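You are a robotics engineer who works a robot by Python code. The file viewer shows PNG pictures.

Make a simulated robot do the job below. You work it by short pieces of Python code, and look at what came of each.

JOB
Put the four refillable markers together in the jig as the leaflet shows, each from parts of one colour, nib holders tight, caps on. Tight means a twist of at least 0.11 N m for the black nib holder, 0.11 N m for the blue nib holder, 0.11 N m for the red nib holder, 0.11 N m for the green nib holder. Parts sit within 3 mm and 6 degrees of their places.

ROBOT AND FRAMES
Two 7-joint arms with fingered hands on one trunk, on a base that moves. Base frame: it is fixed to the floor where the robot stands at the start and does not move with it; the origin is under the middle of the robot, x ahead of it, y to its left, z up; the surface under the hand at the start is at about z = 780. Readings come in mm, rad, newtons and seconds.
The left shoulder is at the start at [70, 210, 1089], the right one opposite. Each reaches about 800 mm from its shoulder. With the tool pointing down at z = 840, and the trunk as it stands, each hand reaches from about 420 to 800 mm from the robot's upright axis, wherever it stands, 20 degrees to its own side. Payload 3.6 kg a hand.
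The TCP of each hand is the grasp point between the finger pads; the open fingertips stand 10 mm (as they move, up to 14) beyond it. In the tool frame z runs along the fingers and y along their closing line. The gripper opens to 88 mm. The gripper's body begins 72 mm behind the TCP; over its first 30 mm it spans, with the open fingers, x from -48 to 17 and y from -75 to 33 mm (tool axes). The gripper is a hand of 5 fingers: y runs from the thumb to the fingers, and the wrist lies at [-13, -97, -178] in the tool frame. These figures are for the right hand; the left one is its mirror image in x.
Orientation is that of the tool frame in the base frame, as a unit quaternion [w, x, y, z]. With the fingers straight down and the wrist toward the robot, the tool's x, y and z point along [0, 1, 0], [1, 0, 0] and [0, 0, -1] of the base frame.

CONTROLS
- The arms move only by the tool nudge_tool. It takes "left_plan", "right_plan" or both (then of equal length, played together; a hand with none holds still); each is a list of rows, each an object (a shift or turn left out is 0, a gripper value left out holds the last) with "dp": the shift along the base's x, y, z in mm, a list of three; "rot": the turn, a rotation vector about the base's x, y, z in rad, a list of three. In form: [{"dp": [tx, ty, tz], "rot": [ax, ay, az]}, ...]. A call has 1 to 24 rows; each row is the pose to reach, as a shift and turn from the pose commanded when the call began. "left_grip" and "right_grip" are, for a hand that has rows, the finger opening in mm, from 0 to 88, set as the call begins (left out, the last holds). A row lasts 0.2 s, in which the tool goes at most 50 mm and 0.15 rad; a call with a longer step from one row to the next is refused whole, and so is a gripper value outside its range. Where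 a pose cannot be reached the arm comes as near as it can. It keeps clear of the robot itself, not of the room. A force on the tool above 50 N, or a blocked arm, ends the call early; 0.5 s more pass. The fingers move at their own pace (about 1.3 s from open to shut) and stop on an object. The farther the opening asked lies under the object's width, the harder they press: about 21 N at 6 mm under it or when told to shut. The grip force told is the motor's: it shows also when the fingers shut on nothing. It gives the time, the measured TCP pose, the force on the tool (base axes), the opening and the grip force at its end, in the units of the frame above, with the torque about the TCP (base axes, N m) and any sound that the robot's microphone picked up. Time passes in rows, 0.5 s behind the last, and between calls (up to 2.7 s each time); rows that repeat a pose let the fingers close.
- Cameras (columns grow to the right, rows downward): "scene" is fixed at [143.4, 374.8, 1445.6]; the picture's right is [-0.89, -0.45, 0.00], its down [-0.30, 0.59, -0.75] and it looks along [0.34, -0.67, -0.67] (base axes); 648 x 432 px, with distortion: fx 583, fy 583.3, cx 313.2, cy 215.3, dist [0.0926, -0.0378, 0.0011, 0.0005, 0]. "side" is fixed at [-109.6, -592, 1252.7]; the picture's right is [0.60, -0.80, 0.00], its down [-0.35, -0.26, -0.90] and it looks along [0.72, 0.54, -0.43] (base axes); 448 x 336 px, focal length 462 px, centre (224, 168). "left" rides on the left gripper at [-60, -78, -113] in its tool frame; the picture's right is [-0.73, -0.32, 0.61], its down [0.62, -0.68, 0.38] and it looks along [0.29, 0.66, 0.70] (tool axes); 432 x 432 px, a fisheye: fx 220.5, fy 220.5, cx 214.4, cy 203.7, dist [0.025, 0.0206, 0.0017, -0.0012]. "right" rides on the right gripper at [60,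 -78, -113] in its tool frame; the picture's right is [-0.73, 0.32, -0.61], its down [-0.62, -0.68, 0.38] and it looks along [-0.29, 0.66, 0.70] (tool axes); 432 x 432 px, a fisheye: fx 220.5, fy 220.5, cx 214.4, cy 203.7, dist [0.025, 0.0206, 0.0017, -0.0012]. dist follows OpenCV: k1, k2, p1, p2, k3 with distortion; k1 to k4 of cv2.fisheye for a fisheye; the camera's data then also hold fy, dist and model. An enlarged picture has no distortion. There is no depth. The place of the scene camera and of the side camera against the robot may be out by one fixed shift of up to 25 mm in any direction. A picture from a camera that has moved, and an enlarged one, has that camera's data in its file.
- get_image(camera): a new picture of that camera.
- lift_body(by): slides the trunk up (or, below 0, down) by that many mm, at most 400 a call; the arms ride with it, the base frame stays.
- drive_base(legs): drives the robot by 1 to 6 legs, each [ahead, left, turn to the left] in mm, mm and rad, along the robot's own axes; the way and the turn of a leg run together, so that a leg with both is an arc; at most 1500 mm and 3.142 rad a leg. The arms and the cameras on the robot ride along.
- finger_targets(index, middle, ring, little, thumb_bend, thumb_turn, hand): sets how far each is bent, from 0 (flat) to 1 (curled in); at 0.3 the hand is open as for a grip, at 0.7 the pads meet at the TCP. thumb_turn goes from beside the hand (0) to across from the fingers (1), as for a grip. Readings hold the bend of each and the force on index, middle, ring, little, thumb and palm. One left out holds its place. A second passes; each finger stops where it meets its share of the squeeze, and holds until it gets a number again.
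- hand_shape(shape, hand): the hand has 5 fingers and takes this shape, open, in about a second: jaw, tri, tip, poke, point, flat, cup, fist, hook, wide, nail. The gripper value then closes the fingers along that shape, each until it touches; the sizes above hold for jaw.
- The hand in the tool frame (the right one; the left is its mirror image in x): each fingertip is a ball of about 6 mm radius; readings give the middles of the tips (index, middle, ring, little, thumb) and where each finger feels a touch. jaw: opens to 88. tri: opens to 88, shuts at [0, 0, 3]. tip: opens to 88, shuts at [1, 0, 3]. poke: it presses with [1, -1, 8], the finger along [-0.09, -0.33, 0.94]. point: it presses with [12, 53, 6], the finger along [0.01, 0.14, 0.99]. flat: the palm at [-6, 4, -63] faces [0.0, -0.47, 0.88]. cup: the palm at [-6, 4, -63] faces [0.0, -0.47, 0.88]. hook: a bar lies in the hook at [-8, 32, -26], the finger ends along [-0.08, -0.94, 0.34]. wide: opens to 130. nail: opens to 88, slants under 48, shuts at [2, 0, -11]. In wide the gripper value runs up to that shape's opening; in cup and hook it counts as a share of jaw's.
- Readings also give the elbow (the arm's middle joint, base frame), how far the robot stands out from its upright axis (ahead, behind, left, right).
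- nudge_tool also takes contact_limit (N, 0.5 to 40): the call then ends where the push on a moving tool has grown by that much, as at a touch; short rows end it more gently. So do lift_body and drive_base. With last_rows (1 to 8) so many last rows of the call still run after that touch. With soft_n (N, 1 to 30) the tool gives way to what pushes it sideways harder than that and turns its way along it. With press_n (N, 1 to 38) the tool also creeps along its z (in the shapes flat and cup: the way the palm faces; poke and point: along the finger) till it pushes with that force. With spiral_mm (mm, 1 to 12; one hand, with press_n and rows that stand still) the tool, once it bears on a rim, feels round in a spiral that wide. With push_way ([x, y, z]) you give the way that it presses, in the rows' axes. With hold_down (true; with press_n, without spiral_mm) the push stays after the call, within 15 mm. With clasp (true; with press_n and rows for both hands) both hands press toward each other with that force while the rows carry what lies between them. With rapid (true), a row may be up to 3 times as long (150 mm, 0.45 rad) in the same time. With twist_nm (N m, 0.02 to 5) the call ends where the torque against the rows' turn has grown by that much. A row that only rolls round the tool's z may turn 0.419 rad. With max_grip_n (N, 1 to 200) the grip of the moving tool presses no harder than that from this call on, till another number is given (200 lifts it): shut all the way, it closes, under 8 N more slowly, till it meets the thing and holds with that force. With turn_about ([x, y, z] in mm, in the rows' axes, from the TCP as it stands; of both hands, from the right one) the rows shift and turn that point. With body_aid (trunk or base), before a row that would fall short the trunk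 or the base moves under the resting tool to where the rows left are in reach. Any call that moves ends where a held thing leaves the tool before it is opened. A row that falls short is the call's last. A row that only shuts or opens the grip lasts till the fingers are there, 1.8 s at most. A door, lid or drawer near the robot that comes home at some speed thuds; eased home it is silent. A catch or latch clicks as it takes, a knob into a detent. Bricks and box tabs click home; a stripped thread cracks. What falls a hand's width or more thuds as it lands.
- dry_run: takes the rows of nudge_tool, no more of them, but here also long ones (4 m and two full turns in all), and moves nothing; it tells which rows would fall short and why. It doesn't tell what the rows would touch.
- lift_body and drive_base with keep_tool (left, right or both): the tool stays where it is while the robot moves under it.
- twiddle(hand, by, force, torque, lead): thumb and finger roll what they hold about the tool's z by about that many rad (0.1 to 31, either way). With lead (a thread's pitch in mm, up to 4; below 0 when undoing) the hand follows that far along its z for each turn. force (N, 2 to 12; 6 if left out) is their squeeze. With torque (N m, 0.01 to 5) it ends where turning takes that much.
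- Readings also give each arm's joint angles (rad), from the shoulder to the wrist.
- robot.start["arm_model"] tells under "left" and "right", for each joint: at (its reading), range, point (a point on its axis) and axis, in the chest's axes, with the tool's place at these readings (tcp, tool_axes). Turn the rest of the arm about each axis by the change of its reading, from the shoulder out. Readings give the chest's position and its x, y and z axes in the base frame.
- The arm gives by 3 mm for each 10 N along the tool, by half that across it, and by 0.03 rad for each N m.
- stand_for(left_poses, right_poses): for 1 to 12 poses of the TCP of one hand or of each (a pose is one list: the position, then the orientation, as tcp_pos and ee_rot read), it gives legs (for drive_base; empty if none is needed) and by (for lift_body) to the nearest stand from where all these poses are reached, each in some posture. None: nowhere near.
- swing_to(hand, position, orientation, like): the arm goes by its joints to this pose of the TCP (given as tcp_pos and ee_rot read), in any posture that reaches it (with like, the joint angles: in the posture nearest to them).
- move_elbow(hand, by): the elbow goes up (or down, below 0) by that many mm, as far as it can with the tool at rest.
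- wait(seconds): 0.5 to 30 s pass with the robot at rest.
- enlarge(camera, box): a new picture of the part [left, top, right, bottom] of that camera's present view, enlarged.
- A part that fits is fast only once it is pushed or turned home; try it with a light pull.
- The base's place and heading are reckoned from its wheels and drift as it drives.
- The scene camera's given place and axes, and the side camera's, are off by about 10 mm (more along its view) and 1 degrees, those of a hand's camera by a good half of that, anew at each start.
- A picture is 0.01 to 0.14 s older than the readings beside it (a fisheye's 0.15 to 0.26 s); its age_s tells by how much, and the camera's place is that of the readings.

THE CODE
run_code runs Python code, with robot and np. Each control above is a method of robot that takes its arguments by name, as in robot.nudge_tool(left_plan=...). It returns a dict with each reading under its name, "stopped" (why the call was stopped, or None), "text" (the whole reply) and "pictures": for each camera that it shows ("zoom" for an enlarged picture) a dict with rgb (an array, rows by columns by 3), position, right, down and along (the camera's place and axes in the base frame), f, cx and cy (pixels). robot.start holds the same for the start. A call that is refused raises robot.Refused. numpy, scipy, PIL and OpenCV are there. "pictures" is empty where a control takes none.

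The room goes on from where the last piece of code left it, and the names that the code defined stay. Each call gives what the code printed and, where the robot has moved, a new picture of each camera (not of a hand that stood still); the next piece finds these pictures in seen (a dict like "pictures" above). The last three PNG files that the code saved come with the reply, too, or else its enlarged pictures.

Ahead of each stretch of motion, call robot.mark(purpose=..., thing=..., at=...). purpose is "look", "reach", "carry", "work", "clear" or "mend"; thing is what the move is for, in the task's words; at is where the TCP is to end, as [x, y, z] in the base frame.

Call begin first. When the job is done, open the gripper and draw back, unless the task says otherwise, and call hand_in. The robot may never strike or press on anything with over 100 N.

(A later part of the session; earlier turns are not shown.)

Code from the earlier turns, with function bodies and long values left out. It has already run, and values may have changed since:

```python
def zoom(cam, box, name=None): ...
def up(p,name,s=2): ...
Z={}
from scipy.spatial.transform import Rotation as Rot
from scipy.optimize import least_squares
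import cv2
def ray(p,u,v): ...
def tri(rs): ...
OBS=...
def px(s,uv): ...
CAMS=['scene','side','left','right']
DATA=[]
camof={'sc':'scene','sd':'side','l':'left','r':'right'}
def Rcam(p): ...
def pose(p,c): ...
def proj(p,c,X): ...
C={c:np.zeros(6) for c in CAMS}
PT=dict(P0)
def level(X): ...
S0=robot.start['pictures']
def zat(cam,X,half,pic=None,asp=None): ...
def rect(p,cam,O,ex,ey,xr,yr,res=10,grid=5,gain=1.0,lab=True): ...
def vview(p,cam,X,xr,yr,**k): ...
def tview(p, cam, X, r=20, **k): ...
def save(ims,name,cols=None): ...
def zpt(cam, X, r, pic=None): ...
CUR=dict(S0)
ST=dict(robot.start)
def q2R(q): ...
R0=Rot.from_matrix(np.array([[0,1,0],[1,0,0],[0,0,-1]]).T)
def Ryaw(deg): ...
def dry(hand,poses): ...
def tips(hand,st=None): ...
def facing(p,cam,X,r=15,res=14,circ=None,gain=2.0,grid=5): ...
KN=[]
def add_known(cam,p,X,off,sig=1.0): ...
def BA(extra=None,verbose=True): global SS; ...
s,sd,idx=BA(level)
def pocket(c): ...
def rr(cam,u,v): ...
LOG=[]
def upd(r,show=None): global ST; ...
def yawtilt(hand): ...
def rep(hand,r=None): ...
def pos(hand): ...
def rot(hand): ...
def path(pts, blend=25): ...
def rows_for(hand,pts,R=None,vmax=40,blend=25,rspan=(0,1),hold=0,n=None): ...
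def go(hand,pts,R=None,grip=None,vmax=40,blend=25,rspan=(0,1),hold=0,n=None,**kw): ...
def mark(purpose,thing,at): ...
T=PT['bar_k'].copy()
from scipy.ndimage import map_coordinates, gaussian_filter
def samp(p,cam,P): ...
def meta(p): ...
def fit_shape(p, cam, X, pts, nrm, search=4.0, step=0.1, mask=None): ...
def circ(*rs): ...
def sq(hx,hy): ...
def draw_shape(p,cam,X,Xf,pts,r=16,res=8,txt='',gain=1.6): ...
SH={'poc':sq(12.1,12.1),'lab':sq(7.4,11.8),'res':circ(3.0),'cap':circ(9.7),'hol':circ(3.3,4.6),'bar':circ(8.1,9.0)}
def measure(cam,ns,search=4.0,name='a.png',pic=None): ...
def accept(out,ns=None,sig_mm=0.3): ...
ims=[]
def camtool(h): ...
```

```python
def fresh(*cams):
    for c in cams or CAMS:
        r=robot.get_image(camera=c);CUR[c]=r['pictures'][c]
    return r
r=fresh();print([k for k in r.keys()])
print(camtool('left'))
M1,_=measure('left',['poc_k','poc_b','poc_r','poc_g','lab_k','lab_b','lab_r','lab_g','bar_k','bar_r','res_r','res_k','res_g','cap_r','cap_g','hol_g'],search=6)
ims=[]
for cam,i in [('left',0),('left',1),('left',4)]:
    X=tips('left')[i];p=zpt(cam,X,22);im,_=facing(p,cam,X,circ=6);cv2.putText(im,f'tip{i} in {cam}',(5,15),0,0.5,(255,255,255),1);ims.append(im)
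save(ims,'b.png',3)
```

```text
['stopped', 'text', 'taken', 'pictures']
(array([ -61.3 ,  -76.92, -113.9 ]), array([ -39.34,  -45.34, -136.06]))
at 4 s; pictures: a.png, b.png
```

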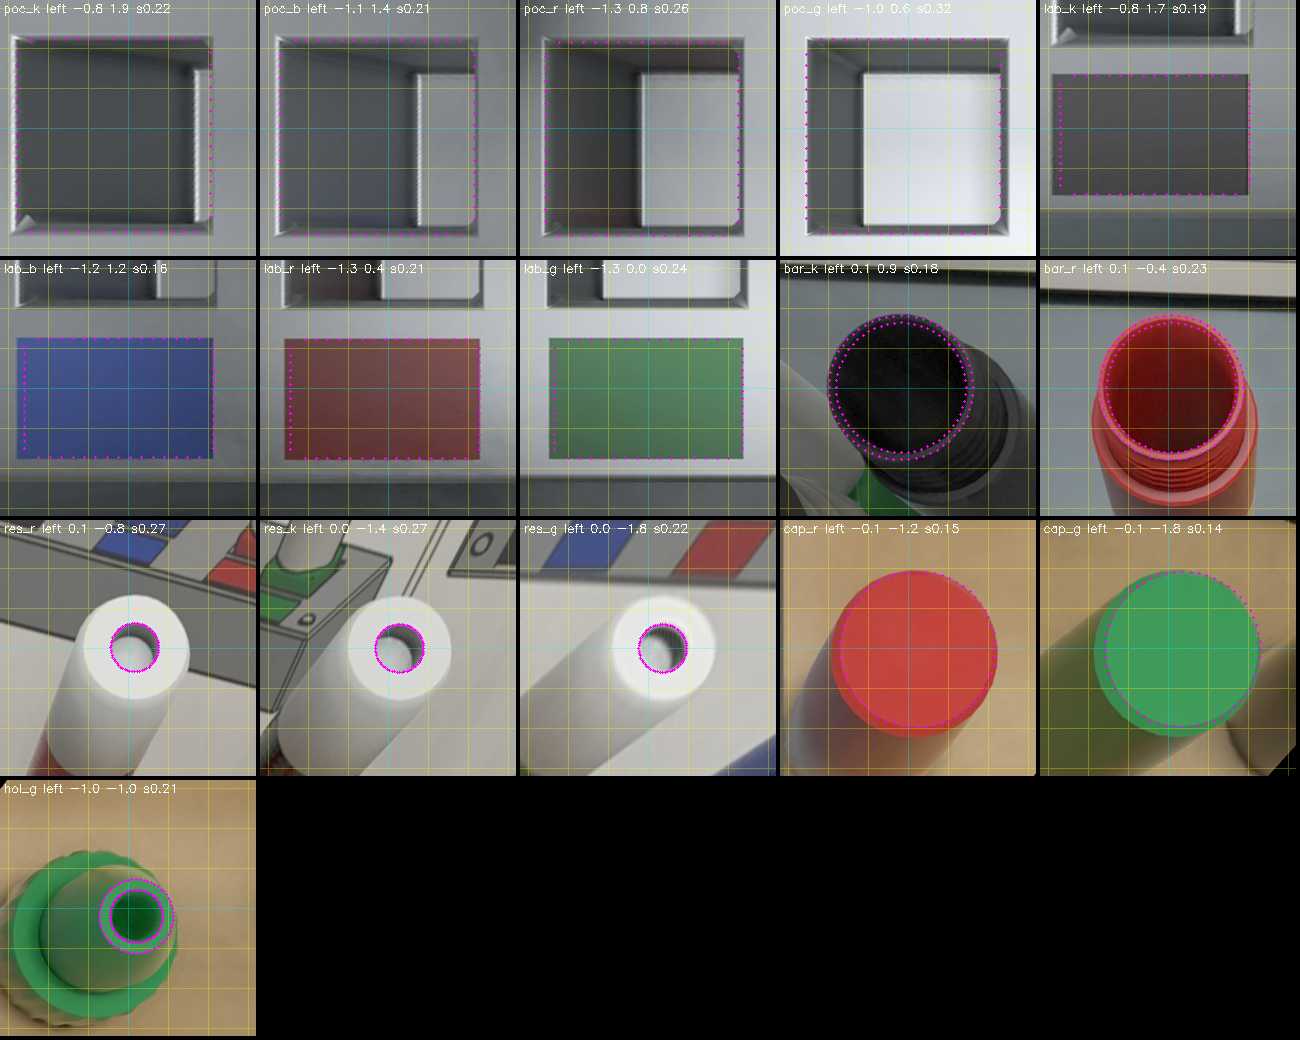

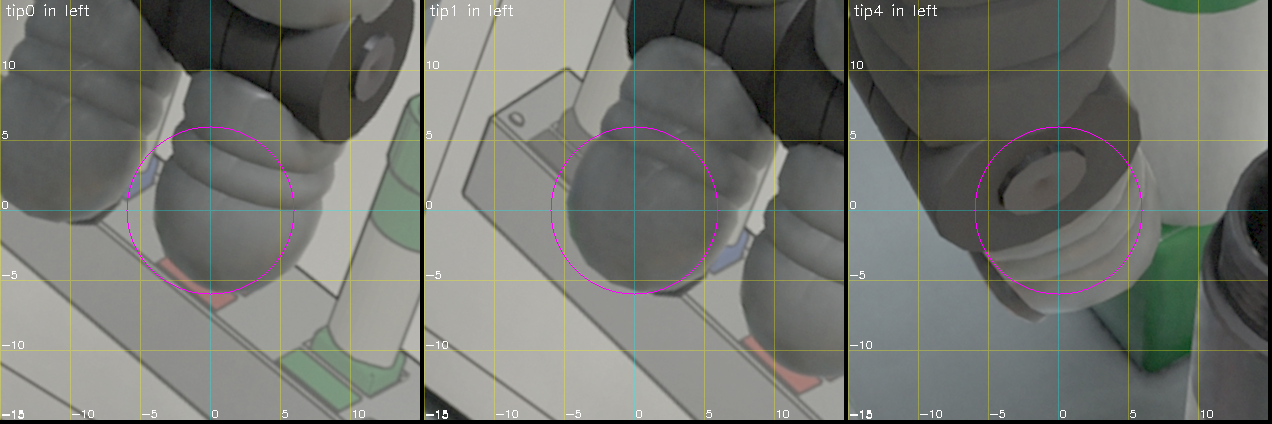

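```python
TC={'left':[],'right':[]};RC={'left':[],'right':[]}
NOM={'left':np.array([-60,-78,-113.]),'right':np.array([60,-78,-113.])}
def note_pair(h,st,p):
    R=q2R(st[h+'_ee_rot']);t=R.inv().apply(np.array(p['position'])-np.array(st[h+'_tcp_pos']))
    if np.linalg.norm(t-NOM[h])<5 and not any(np.allclose(t,x) for x in TC[h]):
        TC[h].append(t);RC[h].append((R.inv()*Rot.from_matrix(Rcam(p))).as_quat())
for h in('left','right'): note_pair(h,robot.start,S0[h])
note_pair('left',ST,CUR['left'])
def mount(h):
    n=len(TC[h]);t=(np.sum(TC[h],0)+4*NOM[h])/(n+4)
    return t,Rot.from_quat(RC[h]).mean()
def toolpose(h,p=None):
    p=p or CUR[h];t,Rc=mount(h);R=Rot.from_matrix(Rcam(p))*Rc.inv()
    return np.array(p['position'])-R.apply(t),R
def fresh(*cams):
    for c in cams or CAMS:
        CUR[c]=robot.get_image(camera=c)['pictures'][c]
        if c in TC: note_pair(c,ST,CUR[c])
def tipsc(h,st=None,p=None):
    st=st or ST;o,R=toolpose(h,p);return R.apply(np.array(st[h+'_fingertips']))+o
# rebuild the known points with the steadier tool pose
lst=[('right',0),('right',4),('right',0),('right',4),('right',0),('right',4),('left',0),('left',4),('left',4)]
KN=[(c,m,tipsc(h,robot.start,S0[h])[i],d,1.2) for (c,m,X,d,s),(h,i) in zip(KN,lst)]
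for cam,i,off in [('left',0,(1.9,0)),('left',1,(1.3,0.2)),('left',4,(1.0,-1.0)),('side',0,(2.0,-0.3)),('side',1,(1.4,-0.2)),('side',4,(0.7,-0.8))]:
    add_known(cam,CUR[cam],tips('left')[i],off,0.5);k=KN[-1];KN[-1]=(k[0],k[1],tipsc('left')[i],k[3],k[4])
# centres of pockets and labels from the first views
for k,(s_,o) in OBS.items():
    cam=camof[k.split('_')[0]]
    for c in 'kbrg':
        for pre,n in((c+'_','poc_'+c),('L'+c+'_','lab_'+c)):
            if all(pre+b in o for b in('fl','fr','nl','nr')):
                Xs=[]
                for b in('fl','fr','nl','nr'):
                    oo,R=pose(Z[k],C[cam]);u,v=px(s_,o[pre+b]);d=R@np.array([(u-Z[k]['cx'])/Z[k]['f'],(v-Z[k]['cy'])/Z[k]['f'],1]);Xs.append(oo+d*(PT[n][2]-oo[2])/d[2])
                DATA.append((cam,meta(Z[k]),n,*proj(Z[k],C[cam],np.mean(Xs,0))[0],0.5))
for n in M1:
    if n[:3]=='lab' or n[:3]=='poc':
        cam,m,_,u,v,Xf,p=M1[n];Xf=Xf+[0,0.45 if n[:3]=='lab' else (0.2 if n!='poc_g' else -0.3),0];M1[n]=(cam,m,n,*proj(m,C[cam],Xf)[0],Xf,p)
accept(M1)
def level(X):
    r=[]
    for grp in (['J_fl','J_fr','J_nl','J_nr']+[a+'_'+b for a in 'kbrg' for b in('fl','fr','nl','nr')]+['poc_'+c for c in 'kbrg'],['res_'+c for c in 'kbrg'],['cap_'+c for c in 'kbrg'],['hol_'+c for c in 'kbrg'],['bar_'+c for c in 'kbrg'],['B_nl','B_nr','B_fr']):
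        z=np.array([X[n][2] for n in grp if n in X]); r+=list((z-z.mean())/0.2)
    return np.array(r)
s,sd,idx=BA(level)
for n in ['bar_k','bar_r','bar_g','bar_b','poc_k','poc_b','poc_r','poc_g','res_r','hol_g','cap_r','nb_k','B_nl']: print(n,PT[n],sd[24+3*idx[n]:27+3*idx[n]])
print(SS.values());print(toolpose('left')[0],(toolpose('left')[1]*R0.inv()).as_euler('zyx',degrees=True))
```

```text
rms 0.5075402558060782 known [1.  0.4 0.5 1.1 0.5 0.7 0.7 0.2 1.4 0.8 0.1 1.1 1.  0.8 1.6]
scene [  5.59  -2.94 -11.99] [ 0.15 -0.06 -0.14] sd [2.8  2.26 1.66] [0.14 0.19 0.14]
side [-7.73 -9.39  2.69] [ 0.39  0.38 -0.05] sd [2.37 2.34 1.83] [0.16 0.15 0.13]
left [ 8.65 -1.3   5.53] [ 0.09  0.88 -0.22] sd [0.65 0.64 0.82] [0.16 0.16 0.13]
right [-0.98 -0.88 -1.66] [-0.2   0.35  0.2 ] sd [1.03 1.26 1.25] [0.25 0.25 0.18]
bar_k [502.25  -3.11 874.16] [0.49 0.47 0.51]
bar_r [503.32 -69.1  874.12] [0.49 0.41 0.5 ]
bar_g [523.41  51.03 874.03] [0.6  0.57 0.53]
bar_b [520.98 102.07 874.13] [0.64 0.64 0.53]
poc_k [449.03 103.22 811.38] [0.59 0.71 0.65]
poc_b [449.37  55.16 811.35] [0.55 0.61 0.65]
poc_r [449.44   7.16 811.4 ] [0.52 0.52 0.64]
poc_g [449.43 -41.04 811.39] [0.51 0.47 0.64]
res_r [ 541.12 -124.77  876.  ] [0.58 0.4  0.52]
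hol_g [ 454.78 -124.46  831.41] [0.51 0.41 0.6 ]
cap_r [ 494.84 -116.31  830.52] [0.56 0.4  0.59]
nb_k [ 419.82 -124.03  792.85] [0.61 0.53 0.79]
B_nl [ 408.52 -105.53  792.83] [0.56 0.53 0.77]
dict_values([array([-0.02, -0.01, -0.02, -0.  ,  0.  ,  0.  ]), array([ 0.37,  0.12,  0.52,  0.  , -0.  , -0.  ]), array([-0.27, -0.15, -0.45, -0.  ,  0.  ,  0.  ])])
[501.71  -3.18 897.49] [ 6.31  0.16 -0.01]
at 4 s; pictures: none, as the robot has not moved
```

```python
EST={}
def sync(h):
    fresh(h);EST[h]=toolpose(h);return EST[h]
def pos(h): return EST[h][0].copy()
def rot(h): return EST[h][1]
def go(hand,pts,R=None,grip=None,vmax=40,blend=25,rspan=(0,1),hold=0,n=None,**kw):
    a={hand+'_plan':rows_for(hand,pts,R,vmax,blend,rspan,hold,n)}
    if grip is not None: a[hand+'_grip']=float(grip)
    r=upd(robot.nudge_tool(**a,**kw));sync(hand);rep(hand,r);return r
def yawtilt(hand): return (rot(hand)*R0.inv()).as_euler('zyx',degrees=True)
def rep(hand,r=None):
    r=r or ST
    extra=[l for l in r['text'].split('\n') if not any(l.startswith(k) for k in ('left_','right_','time_s','trunk travel','robot x','stands out','chest',hand+' joints allow'))]
    print(f"[{ST['time_s']}] {hand} pos",pos(hand),'ypr',yawtilt(hand),'F',ST[hand+'_force'],'T',ST[hand+'_wrist_torque'],'gap',ST[hand+'_finger_gap'],'grip',ST[hand+'_grip_force'],'ff',ST[hand+'_finger forces'],'| stopped:',r.get('stopped'),extra or '')
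def grip(hand,g,n=1,**kw):
    r=upd(robot.nudge_tool(**{hand+'_plan':[{'dp':[0,0,0]}]*n,hand+'_grip':float(g)},**kw));sync(hand);rep(hand,r);print('  tips',ST[hand+'_fingertips']);return r
sync('left');sync('right')
T=PT['bar_k'].copy();T[2]=858;T[0]-=0.3
go('left',[T],vmax=20)
grip('left',0,max_grip_n=10)
fresh()
X=PT['bar_k'].copy();X[2]=782
ims=[vview(zpt(cam,X+[0,0,50],60),cam,X,(-35,35),(-10,115),res=7,gain=1.8) for cam in('left','side')]
save(ims,'a.png')
```

```text
[5.4] left pos [502.2   -2.41 856.6 ] ypr [6.36 0.1  0.14] F [0.3, 0.4, -0.4] T [0.01, 0.02, 0.03] gap 41.8 grip 0.1 ff [0.0, 0.0, 0.0, 0.0, 0.0, 0.0] | stopped: None 
[7.2] left pos [502.23  -2.26 856.27] ypr [6.37 0.11 0.11] F [-0.6, -0.2, 0.1] T [0.01, -0.02, -0.02] gap 15.8 grip 7.3 ff [4.2, 2.3, 0.0, 0.0, 6.3, 0.0] | stopped: None 
  tips [[-6.8, 14.2, 2.7], [6.4, 12.7, 3.0], [20.2, -6.4, -49.5], [31.9, -5.4, -54.2], [0.4, -15.0, 2.3]]
at 7 s; pictures: scene, left, side, a.png
```

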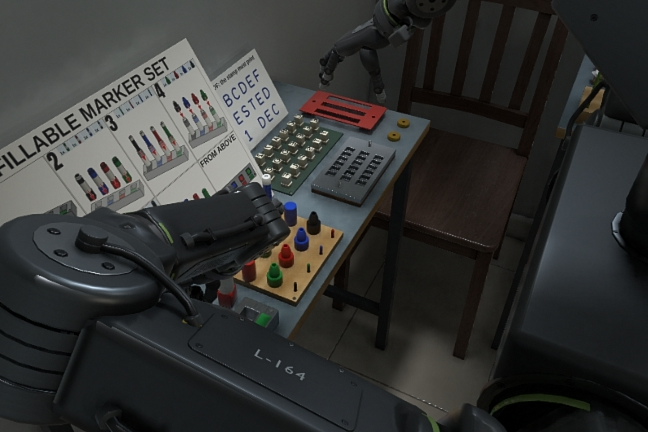

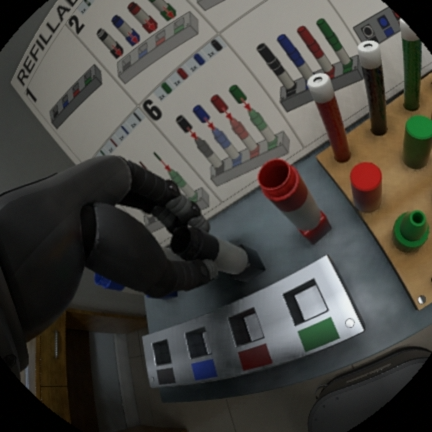

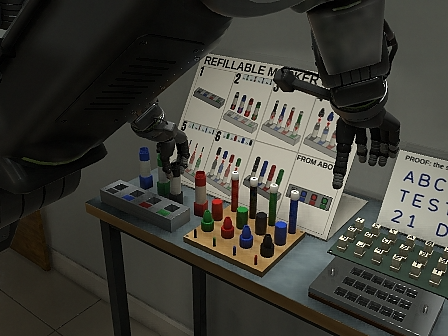

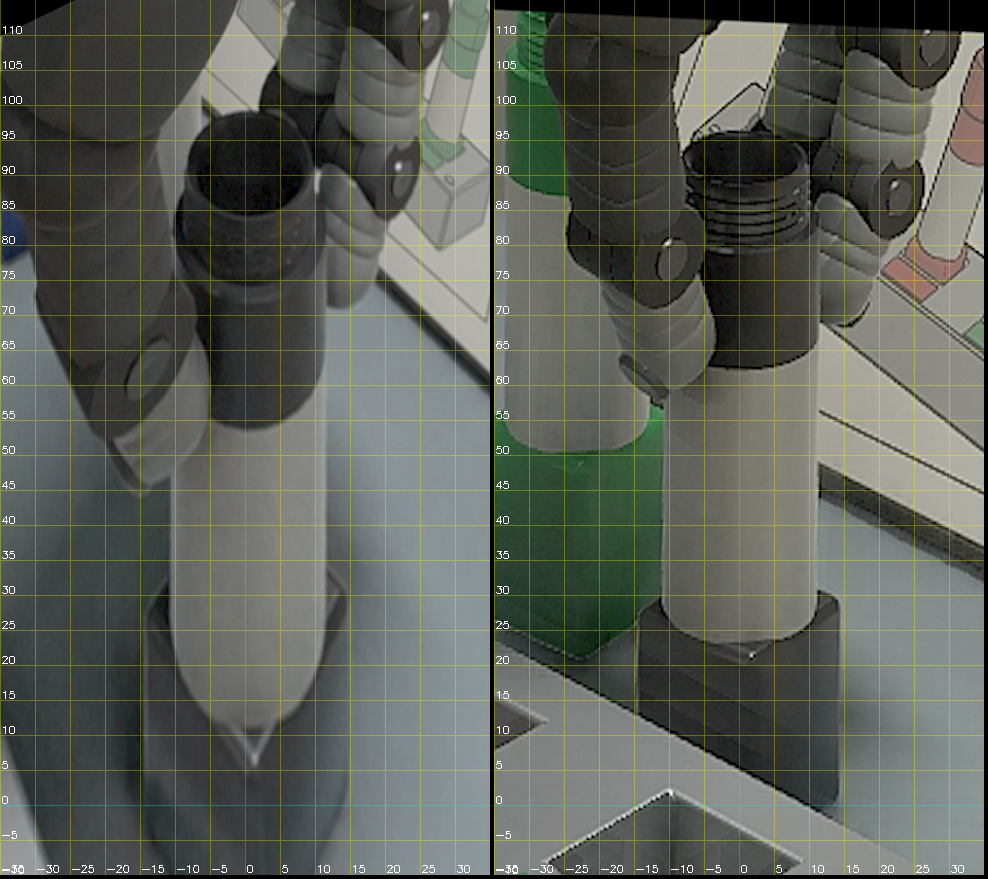

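```python
HELD={}
def hold(h,X):  # keep a world point in the tool frame
    return rot(h).inv().apply(np.array(X,float)-pos(h))
foot=hold('left',[PT['bar_k'][0],PT['bar_k'][1],782.1])
Rt=Ryaw(-0.4)
T=PT['poc_k']+[0,0,5]-Rt.apply(foot)
mark('carry','black barrel',T-[0,0,30])
p0=pos('left')
go('left',[[p0[0],p0[1],905],[T[0],T[1],905],T],Rt,blend=[14,12],rspan=(0.15,0.85),hold=1)
fresh()
def look_foot(c,name='a.png'):
    X=PT['poc_'+c];F=pos('left')+rot('left').apply(foot);print('foot',F,'pocket',X)
    ims=[vview(zpt(cam,X+[0,0,40],60),cam,X,(-25,25),(-20,105),res=8,gain=1.8) for cam in('left','side')]
    p=zpt('left',X+[0,0,15],35)
    save(ims,name)
    save([tview(p,'left',[X[0],X[1],F[2]+27.5],22,res=12,gain=2),tview(p,'left',[X[0],X[1],F[2]],22,res=12,gain=2),tview(p,'left',X,22,res=12,gain=2)],'b.png')
look_foot('k')
```

```text
[9.2] left pos [446.62 103.44 890.95] ypr [-0.29 -0.33  0.02] F [0.0, -0.1, -0.3] T [0.01, 0.03, 0.03] gap 13.9 grip 10.1 ff [5.9, 4.3, 0.0, 0.0, 9.4, 0.0] | stopped: None 
foot [447.11 102.46 816.78] pocket [449.03 103.22 811.38]
at 9 s; pictures: scene, left, side, a.png, b.png
```

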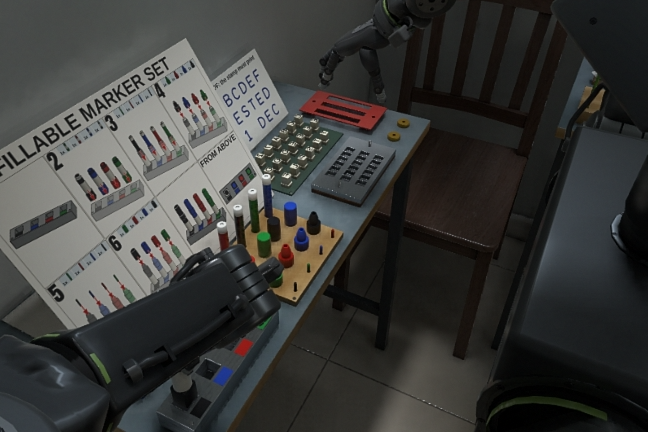

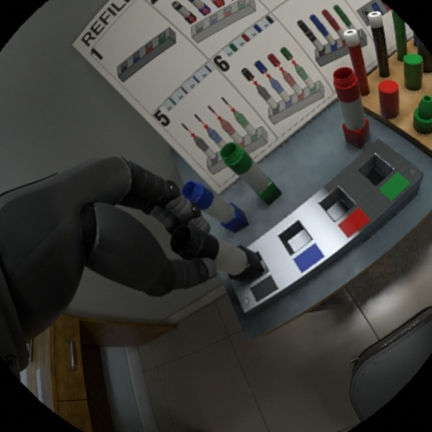

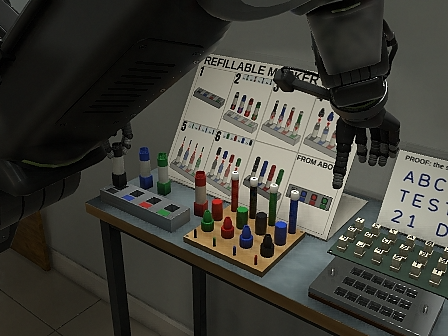

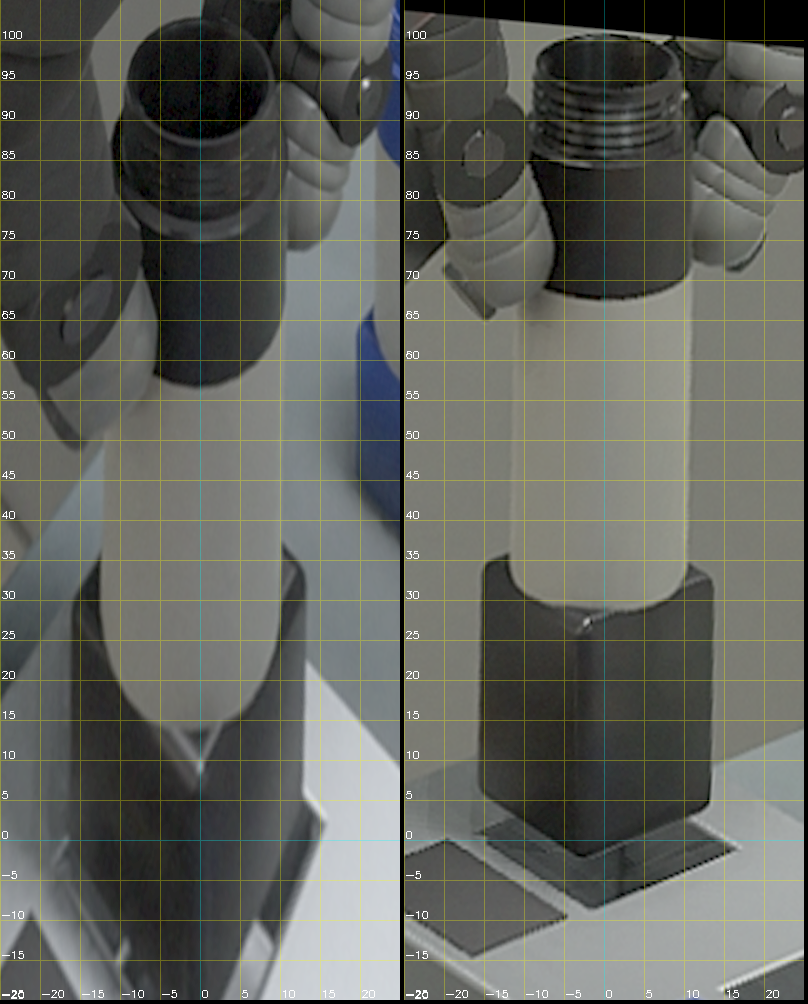

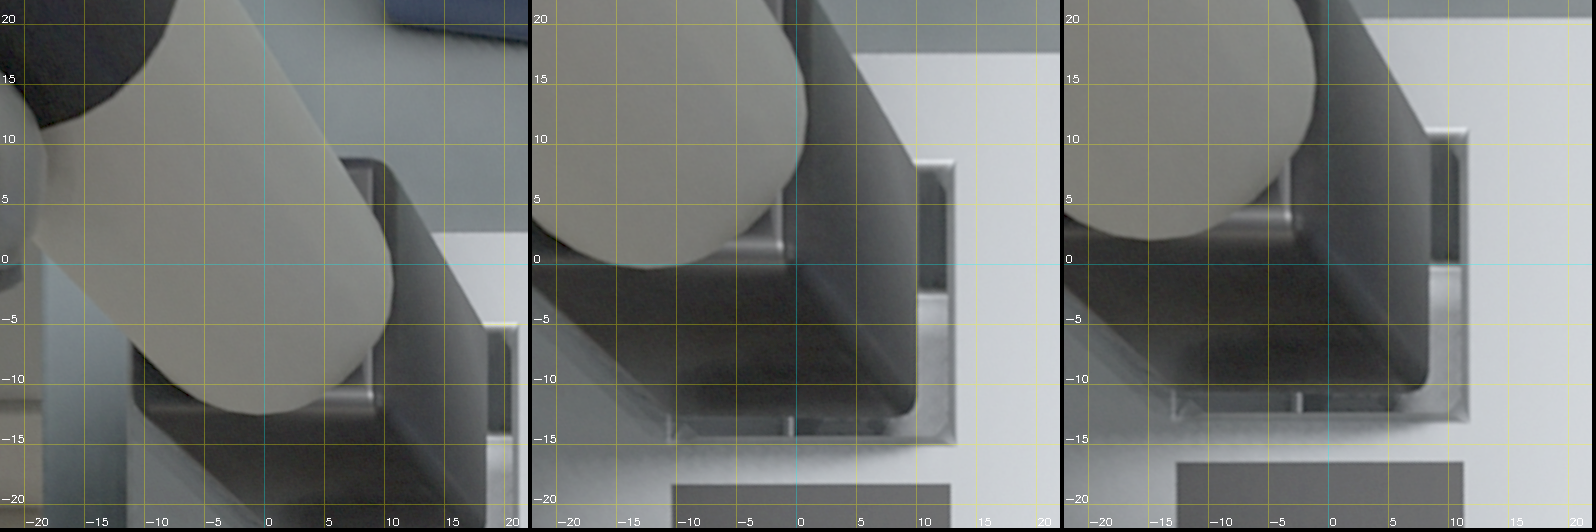

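```python
def rel(h,ds,grip=None,rots=None,**kw):
    rows=[{'dp':[float(x) for x in d]} for d in ds]
    if rots is not None:
        for r_,v in zip(rows,rots): r_['rot']=[float(x) for x in v]
    a={h+'_plan':rows}
    if grip is not None: a[h+'_grip']=float(grip)
    r=upd(robot.nudge_tool(**a,**kw));sync(h);rep(h,r);return r
def down(h,dz,xy=(0,0),step=4,first=None,**kw):
    n=int(np.ceil(dz/step));zs=np.linspace(0,dz,n+1)[1:]
    ds=[[xy[0],xy[1],-z] for z in zs]
    if first is not None: ds=[[xy[0],xy[1],-first]]+[d for d in ds if -d[2]>first+0.5]
    return rel(h,ds,**kw)
down('left',36,(1.0,-0.3),first=1.5,contact_limit=4)
fresh()
X=PT['poc_k']
save([vview(zpt(cam,X+[0,0,30],60),cam,X,(-25,25),(-20,85),res=8,gain=1.8) for cam in('left','side','scene')],'a.png')
print(pos('left')+rot('left').apply(foot))
```

```text
[11.8] left pos [449.1  104.3  862.16] ypr [-0.41 -0.28 -0.04] F [-0.1, 0.3, 0.7] T [0.0, 0.02, -0.05] gap 14.4 grip 10.0 ff [6.4, 3.9, 0.0, 0.0, 9.9, 0.0] | stopped: stopped in row 10 (left hand): the force on the tool changed by as much as was asked; the commanded pose now lies on the row's line, as far along as the tool got ["stopped in row 10 (left hand): the force on the tool changed by as much as was asked; the commanded pose now lies on the row's line, as far along as the tool got"]
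[449.51 103.24 787.99]
at 12 s; pictures: scene, left, side, a.png
```

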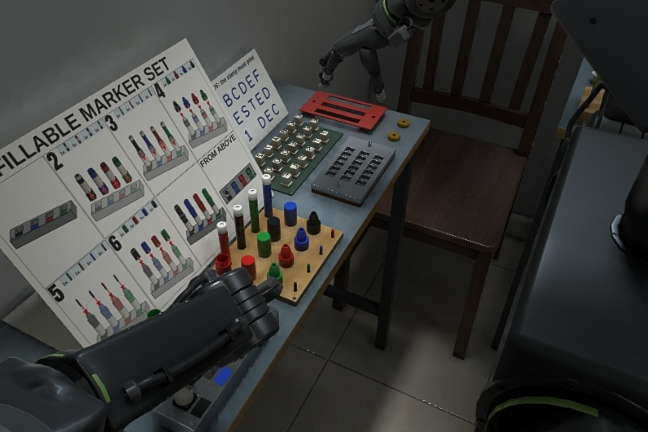

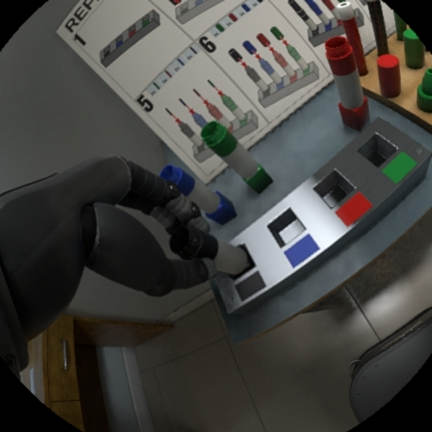

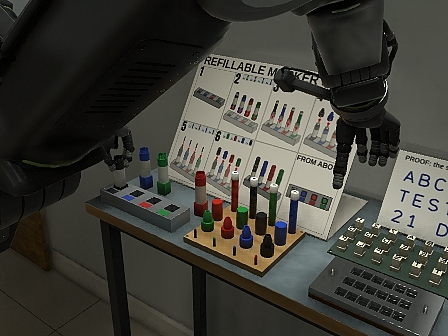

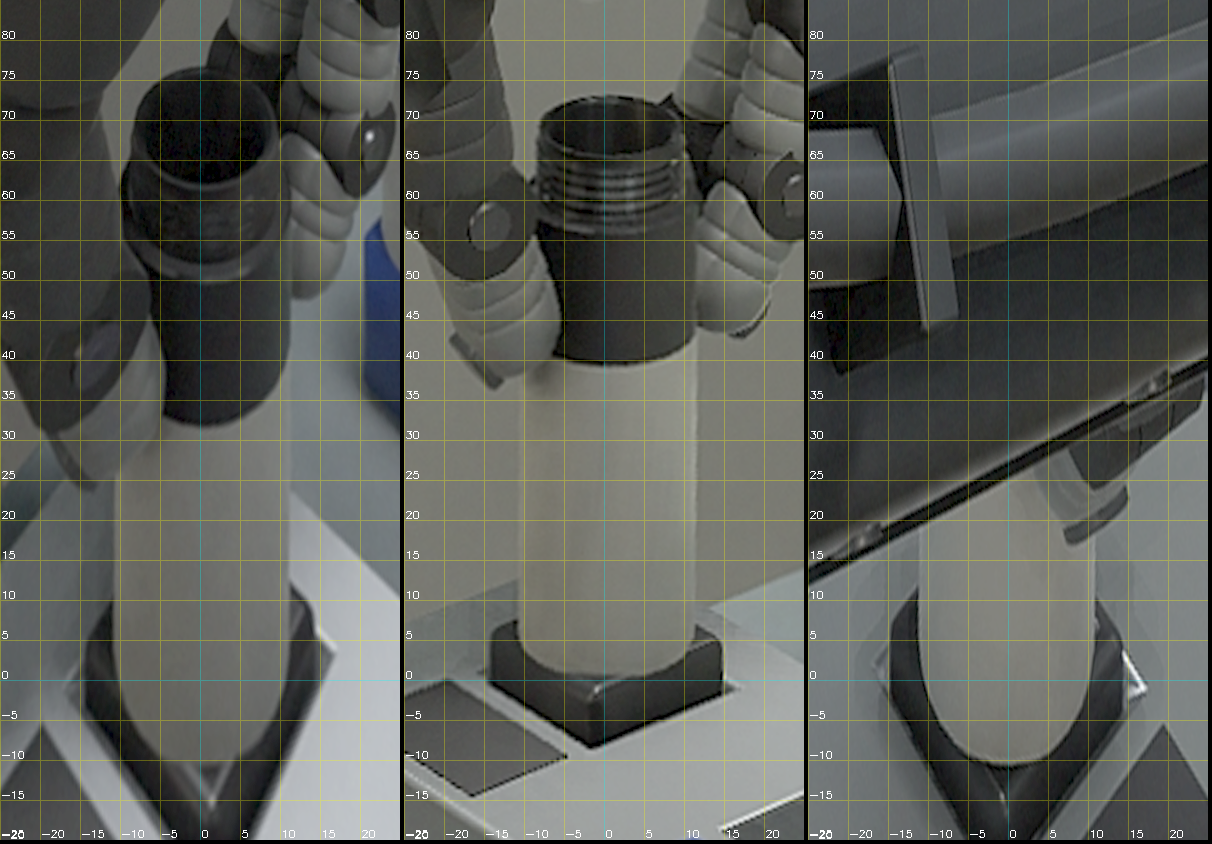

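```python
ims=[]
for z in (785,788,791):
    X=PT['poc_g'].copy();X[2]=z
    ims.append(tview(M1['poc_g'][-1],'left',X,20,res=10,gain=1.3))
for z in (785,788,791):
    X=PT['poc_g'].copy();X[2]=z
    ims.append(tview(Z['sc_b1'],'scene',X,20,res=10,gain=2))
for z in (785,788,791):
    X=PT['poc_r'].copy();X[2]=z
    ims.append(tview(Z['l_jig'],'left',X,20,res=10,gain=1))
save(ims,'a.png',3)
```

```text
at 12 s; pictures: a.png
```

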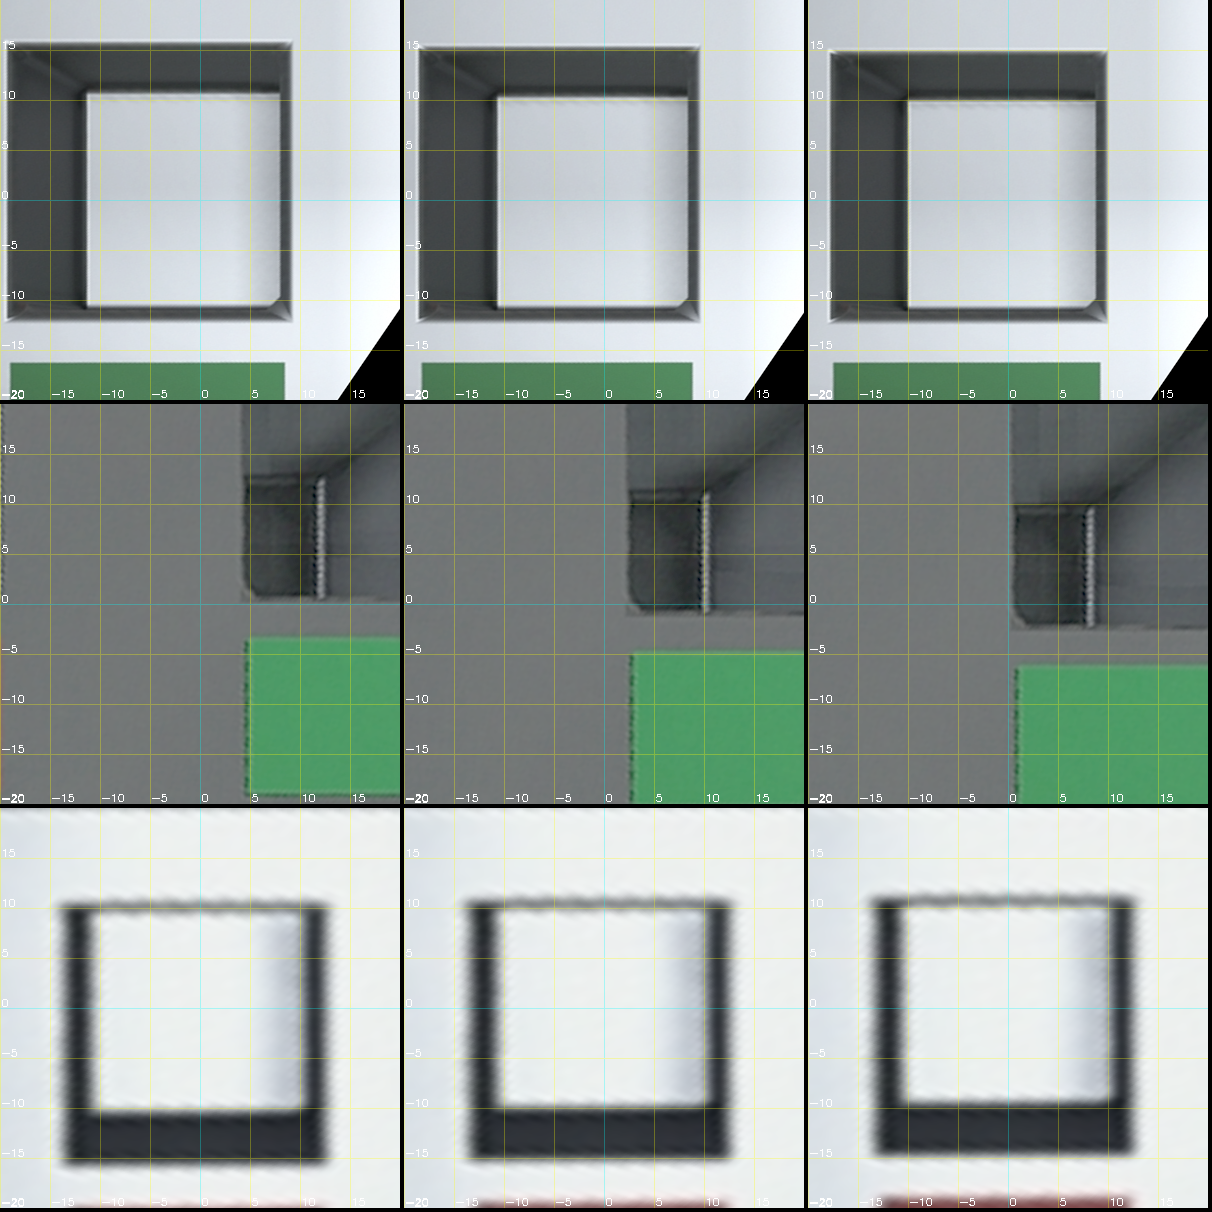

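```python
ims=[]
for c in 'rgb':
    X=PT['bar_'+c].copy();X[2]=782
    p=zpt('left',X+[0,0,14],32)
    ims.append(tview(p,'left',X,20,res=11,gain=1.8))
for c in 'rgb':
    X=PT['bar_'+c].copy();X[2]=782
    p=zpt('left',X+[0,0,14],32)
    ims.append(tview(p,'left',X+[0,0,27.5],20,res=11,gain=1.8))
save(ims,'a.png',3)
mark('clear','black barrel',pos('left')+[0,0,40])
grip('left',40)
T=PT['bar_r'].copy();T[2]=857
mark('reach','red barrel',T)
p0=pos('left')
go('left',[[p0[0],p0[1],912],[T[0],T[1],912],T],Ryaw(11.2),blend=[20,25],rspan=(0.15,0.8),hold=1)
print(T)
fresh()
X=PT['bar_r'].copy();X[2]=782
save([vview(zpt(cam,X+[0,0,50],60),cam,X,(-35,35),(-10,115),res=7,gain=1.8) for cam in('left','side')],'b.png')
```

```text
[13.3] left pos [448.85 104.21 862.13] ypr [-0.38 -0.29 -0.03] F [0.6, 0.7, -0.3] T [0.01, -0.01, -0.01] gap 39.2 grip 0.0 ff [0.0, 0.0, 0.0, 0.1, 0.1, 0.0] | stopped: None 
  tips [[-6.8, 25.4, 3.6], [6.6, 26.2, 3.0], [20.9, -6.3, -48.8], [31.1, -6.0, -54.1], [1.2, -27.3, 2.8]]
[15.9] left pos [503.14 -69.27 858.1 ] ypr [11.33  0.13 -0.11] F [1.0, -0.1, 0.2] T [-0.02, 0.01, 0.02] gap 39.8 grip 0.1 ff [0.1, 0.0, 0.0, 0.0, 0.0, 0.0] | stopped: None 
[503.32 -69.1  857.  ]
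at 16 s; pictures: scene, left, side, a.png, b.png
```

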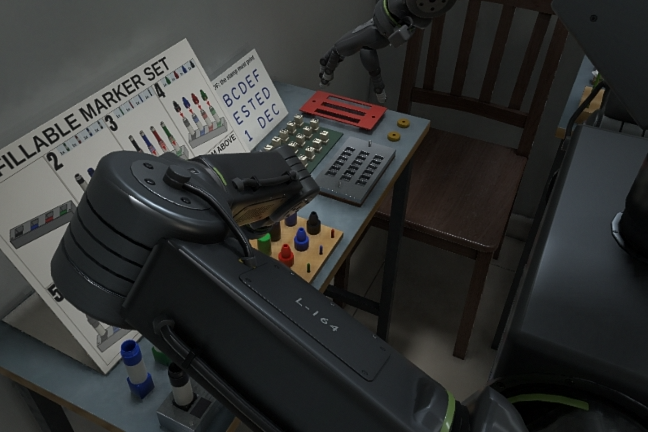

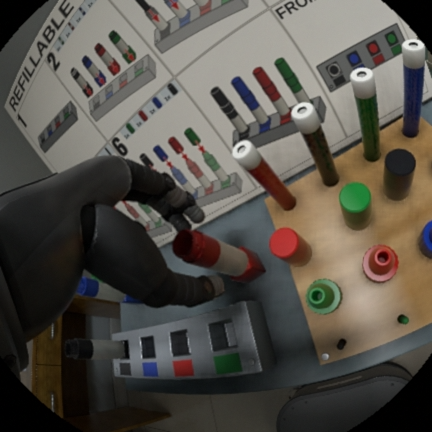

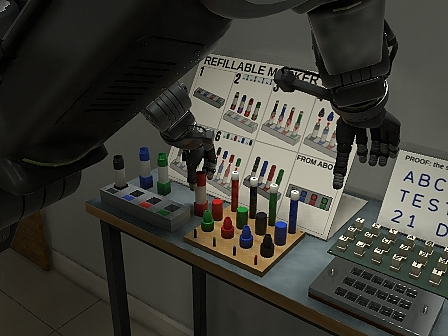

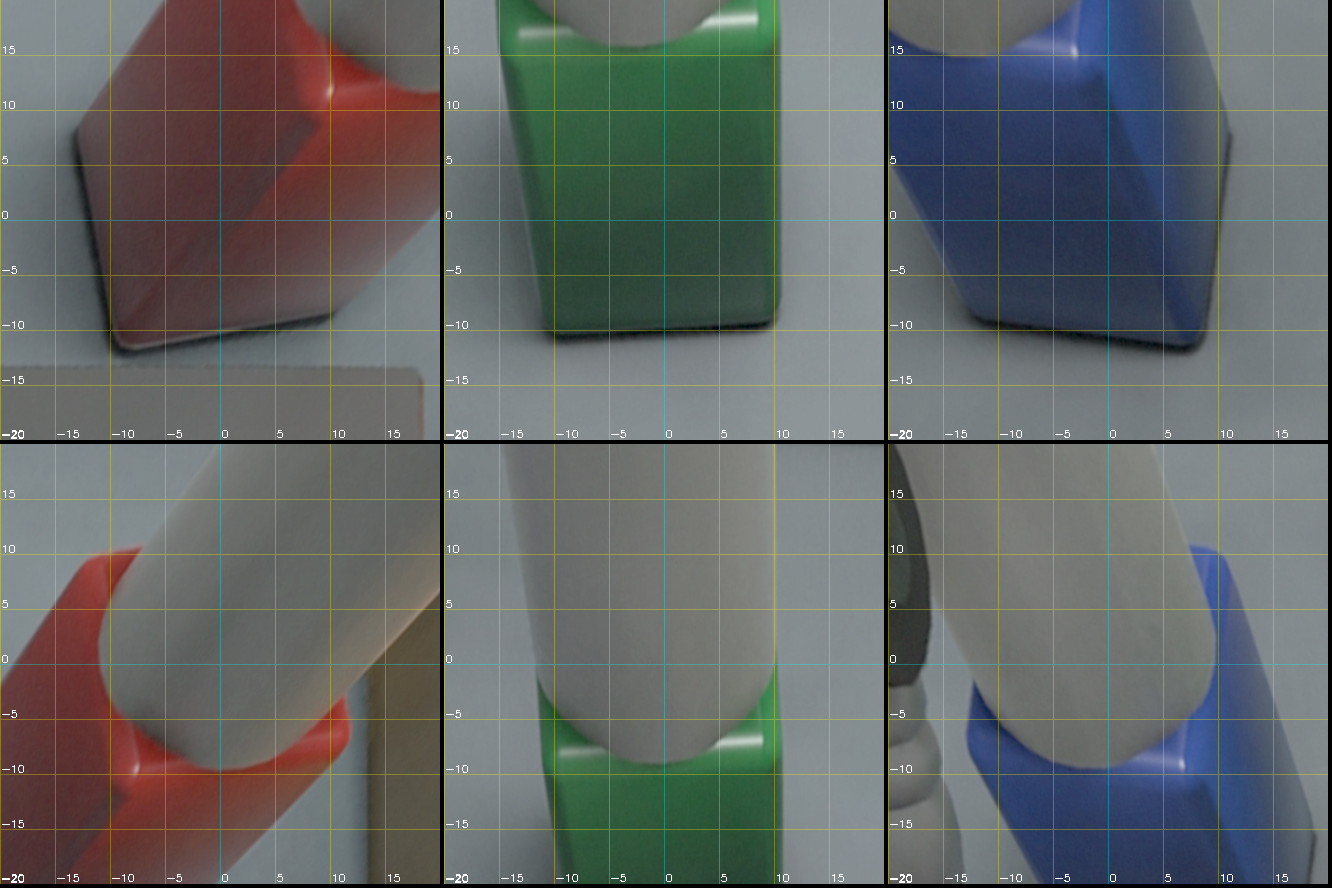

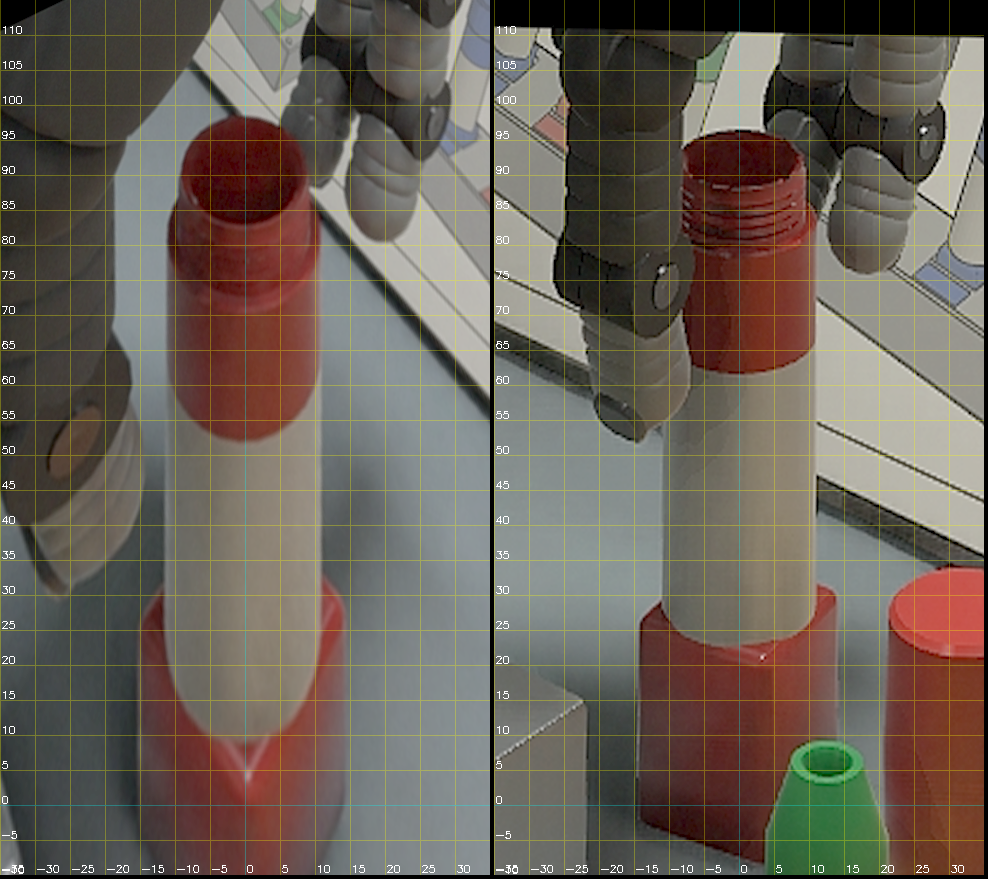

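```python
SH['lab']=sq(7.5,12.1);SH['poc']=sq(12.25,12.25)
M2,_=measure('left',['lab_k','lab_b','lab_r','lab_g','poc_r','poc_g','bar_r','res_r','res_k','res_g','res_b','cap_r','cap_g','cap_k','hol_g','hol_r'],search=3,name='c.png')
mark('reach','red barrel',pos('left'))
grip('left',0,max_grip_n=10)
foot=hold('left',[PT['bar_r'][0],PT['bar_r'][1],782.1])
Rt=Ryaw(yawtilt('left')[0]-10.0+0.1)
T=PT['poc_r']+[0,0,5]-Rt.apply(foot)
mark('carry','red barrel',T-[0,0,28])
p0=pos('left')
go('left',[[p0[0],p0[1],906],[T[0],T[1],906],T],Rt,blend=[14,12],rspan=(0.15,0.85),hold=1)
fresh()
def look_foot(c,name='a.png'):
    X=PT['poc_'+c];F=pos('left')+rot('left').apply(foot);print('foot',F,'pocket',X)
    ims=[vview(zpt(cam,X+[0,0,40],60),cam,X,(-25,25),(-20,105),res=7,gain=1.8) for cam in('left','side')]
    p=zpt('left',X+[0,0,5],30)
    save(ims,name)
    save([tview(p,'left',[X[0],X[1],F[2]],18,res=14,gain=2),tview(p,'left',X,18,res=14,gain=2)],'b.png')
look_foot('r')
```

```text
[17.6] left pos [503.14 -69.12 858.  ] ypr [11.32  0.1  -0.11] F [0.7, 0.4, 0.1] T [-0.04, 0.03, 0.01] gap 13.4 grip 7.1 ff [4.2, 2.5, 0.1, 0.0, 6.9, 0.1] | stopped: None 
  tips [[-8.0, 12.0, 4.3], [6.0, 11.6, 2.9], [20.5, -6.3, -49.3], [29.8, -6.6, -53.6], [1.3, -15.5, 3.0]]
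[19.3] left pos [450.27   7.8  891.67] ypr [ 1.22 -0.26  0.24] F [0.3, 0.6, -0.1] T [-0.03, 0.03, -0.04] gap 12.4 grip 9.7 ff [7.0, 3.8, 0.0, 0.0, 10.4, 0.1] | stopped: None 
foot [450.95   8.22 815.77] pocket [449.44   7.16 811.4 ]
at 19 s; pictures: scene, left, side, c.png, a.png, b.png
```

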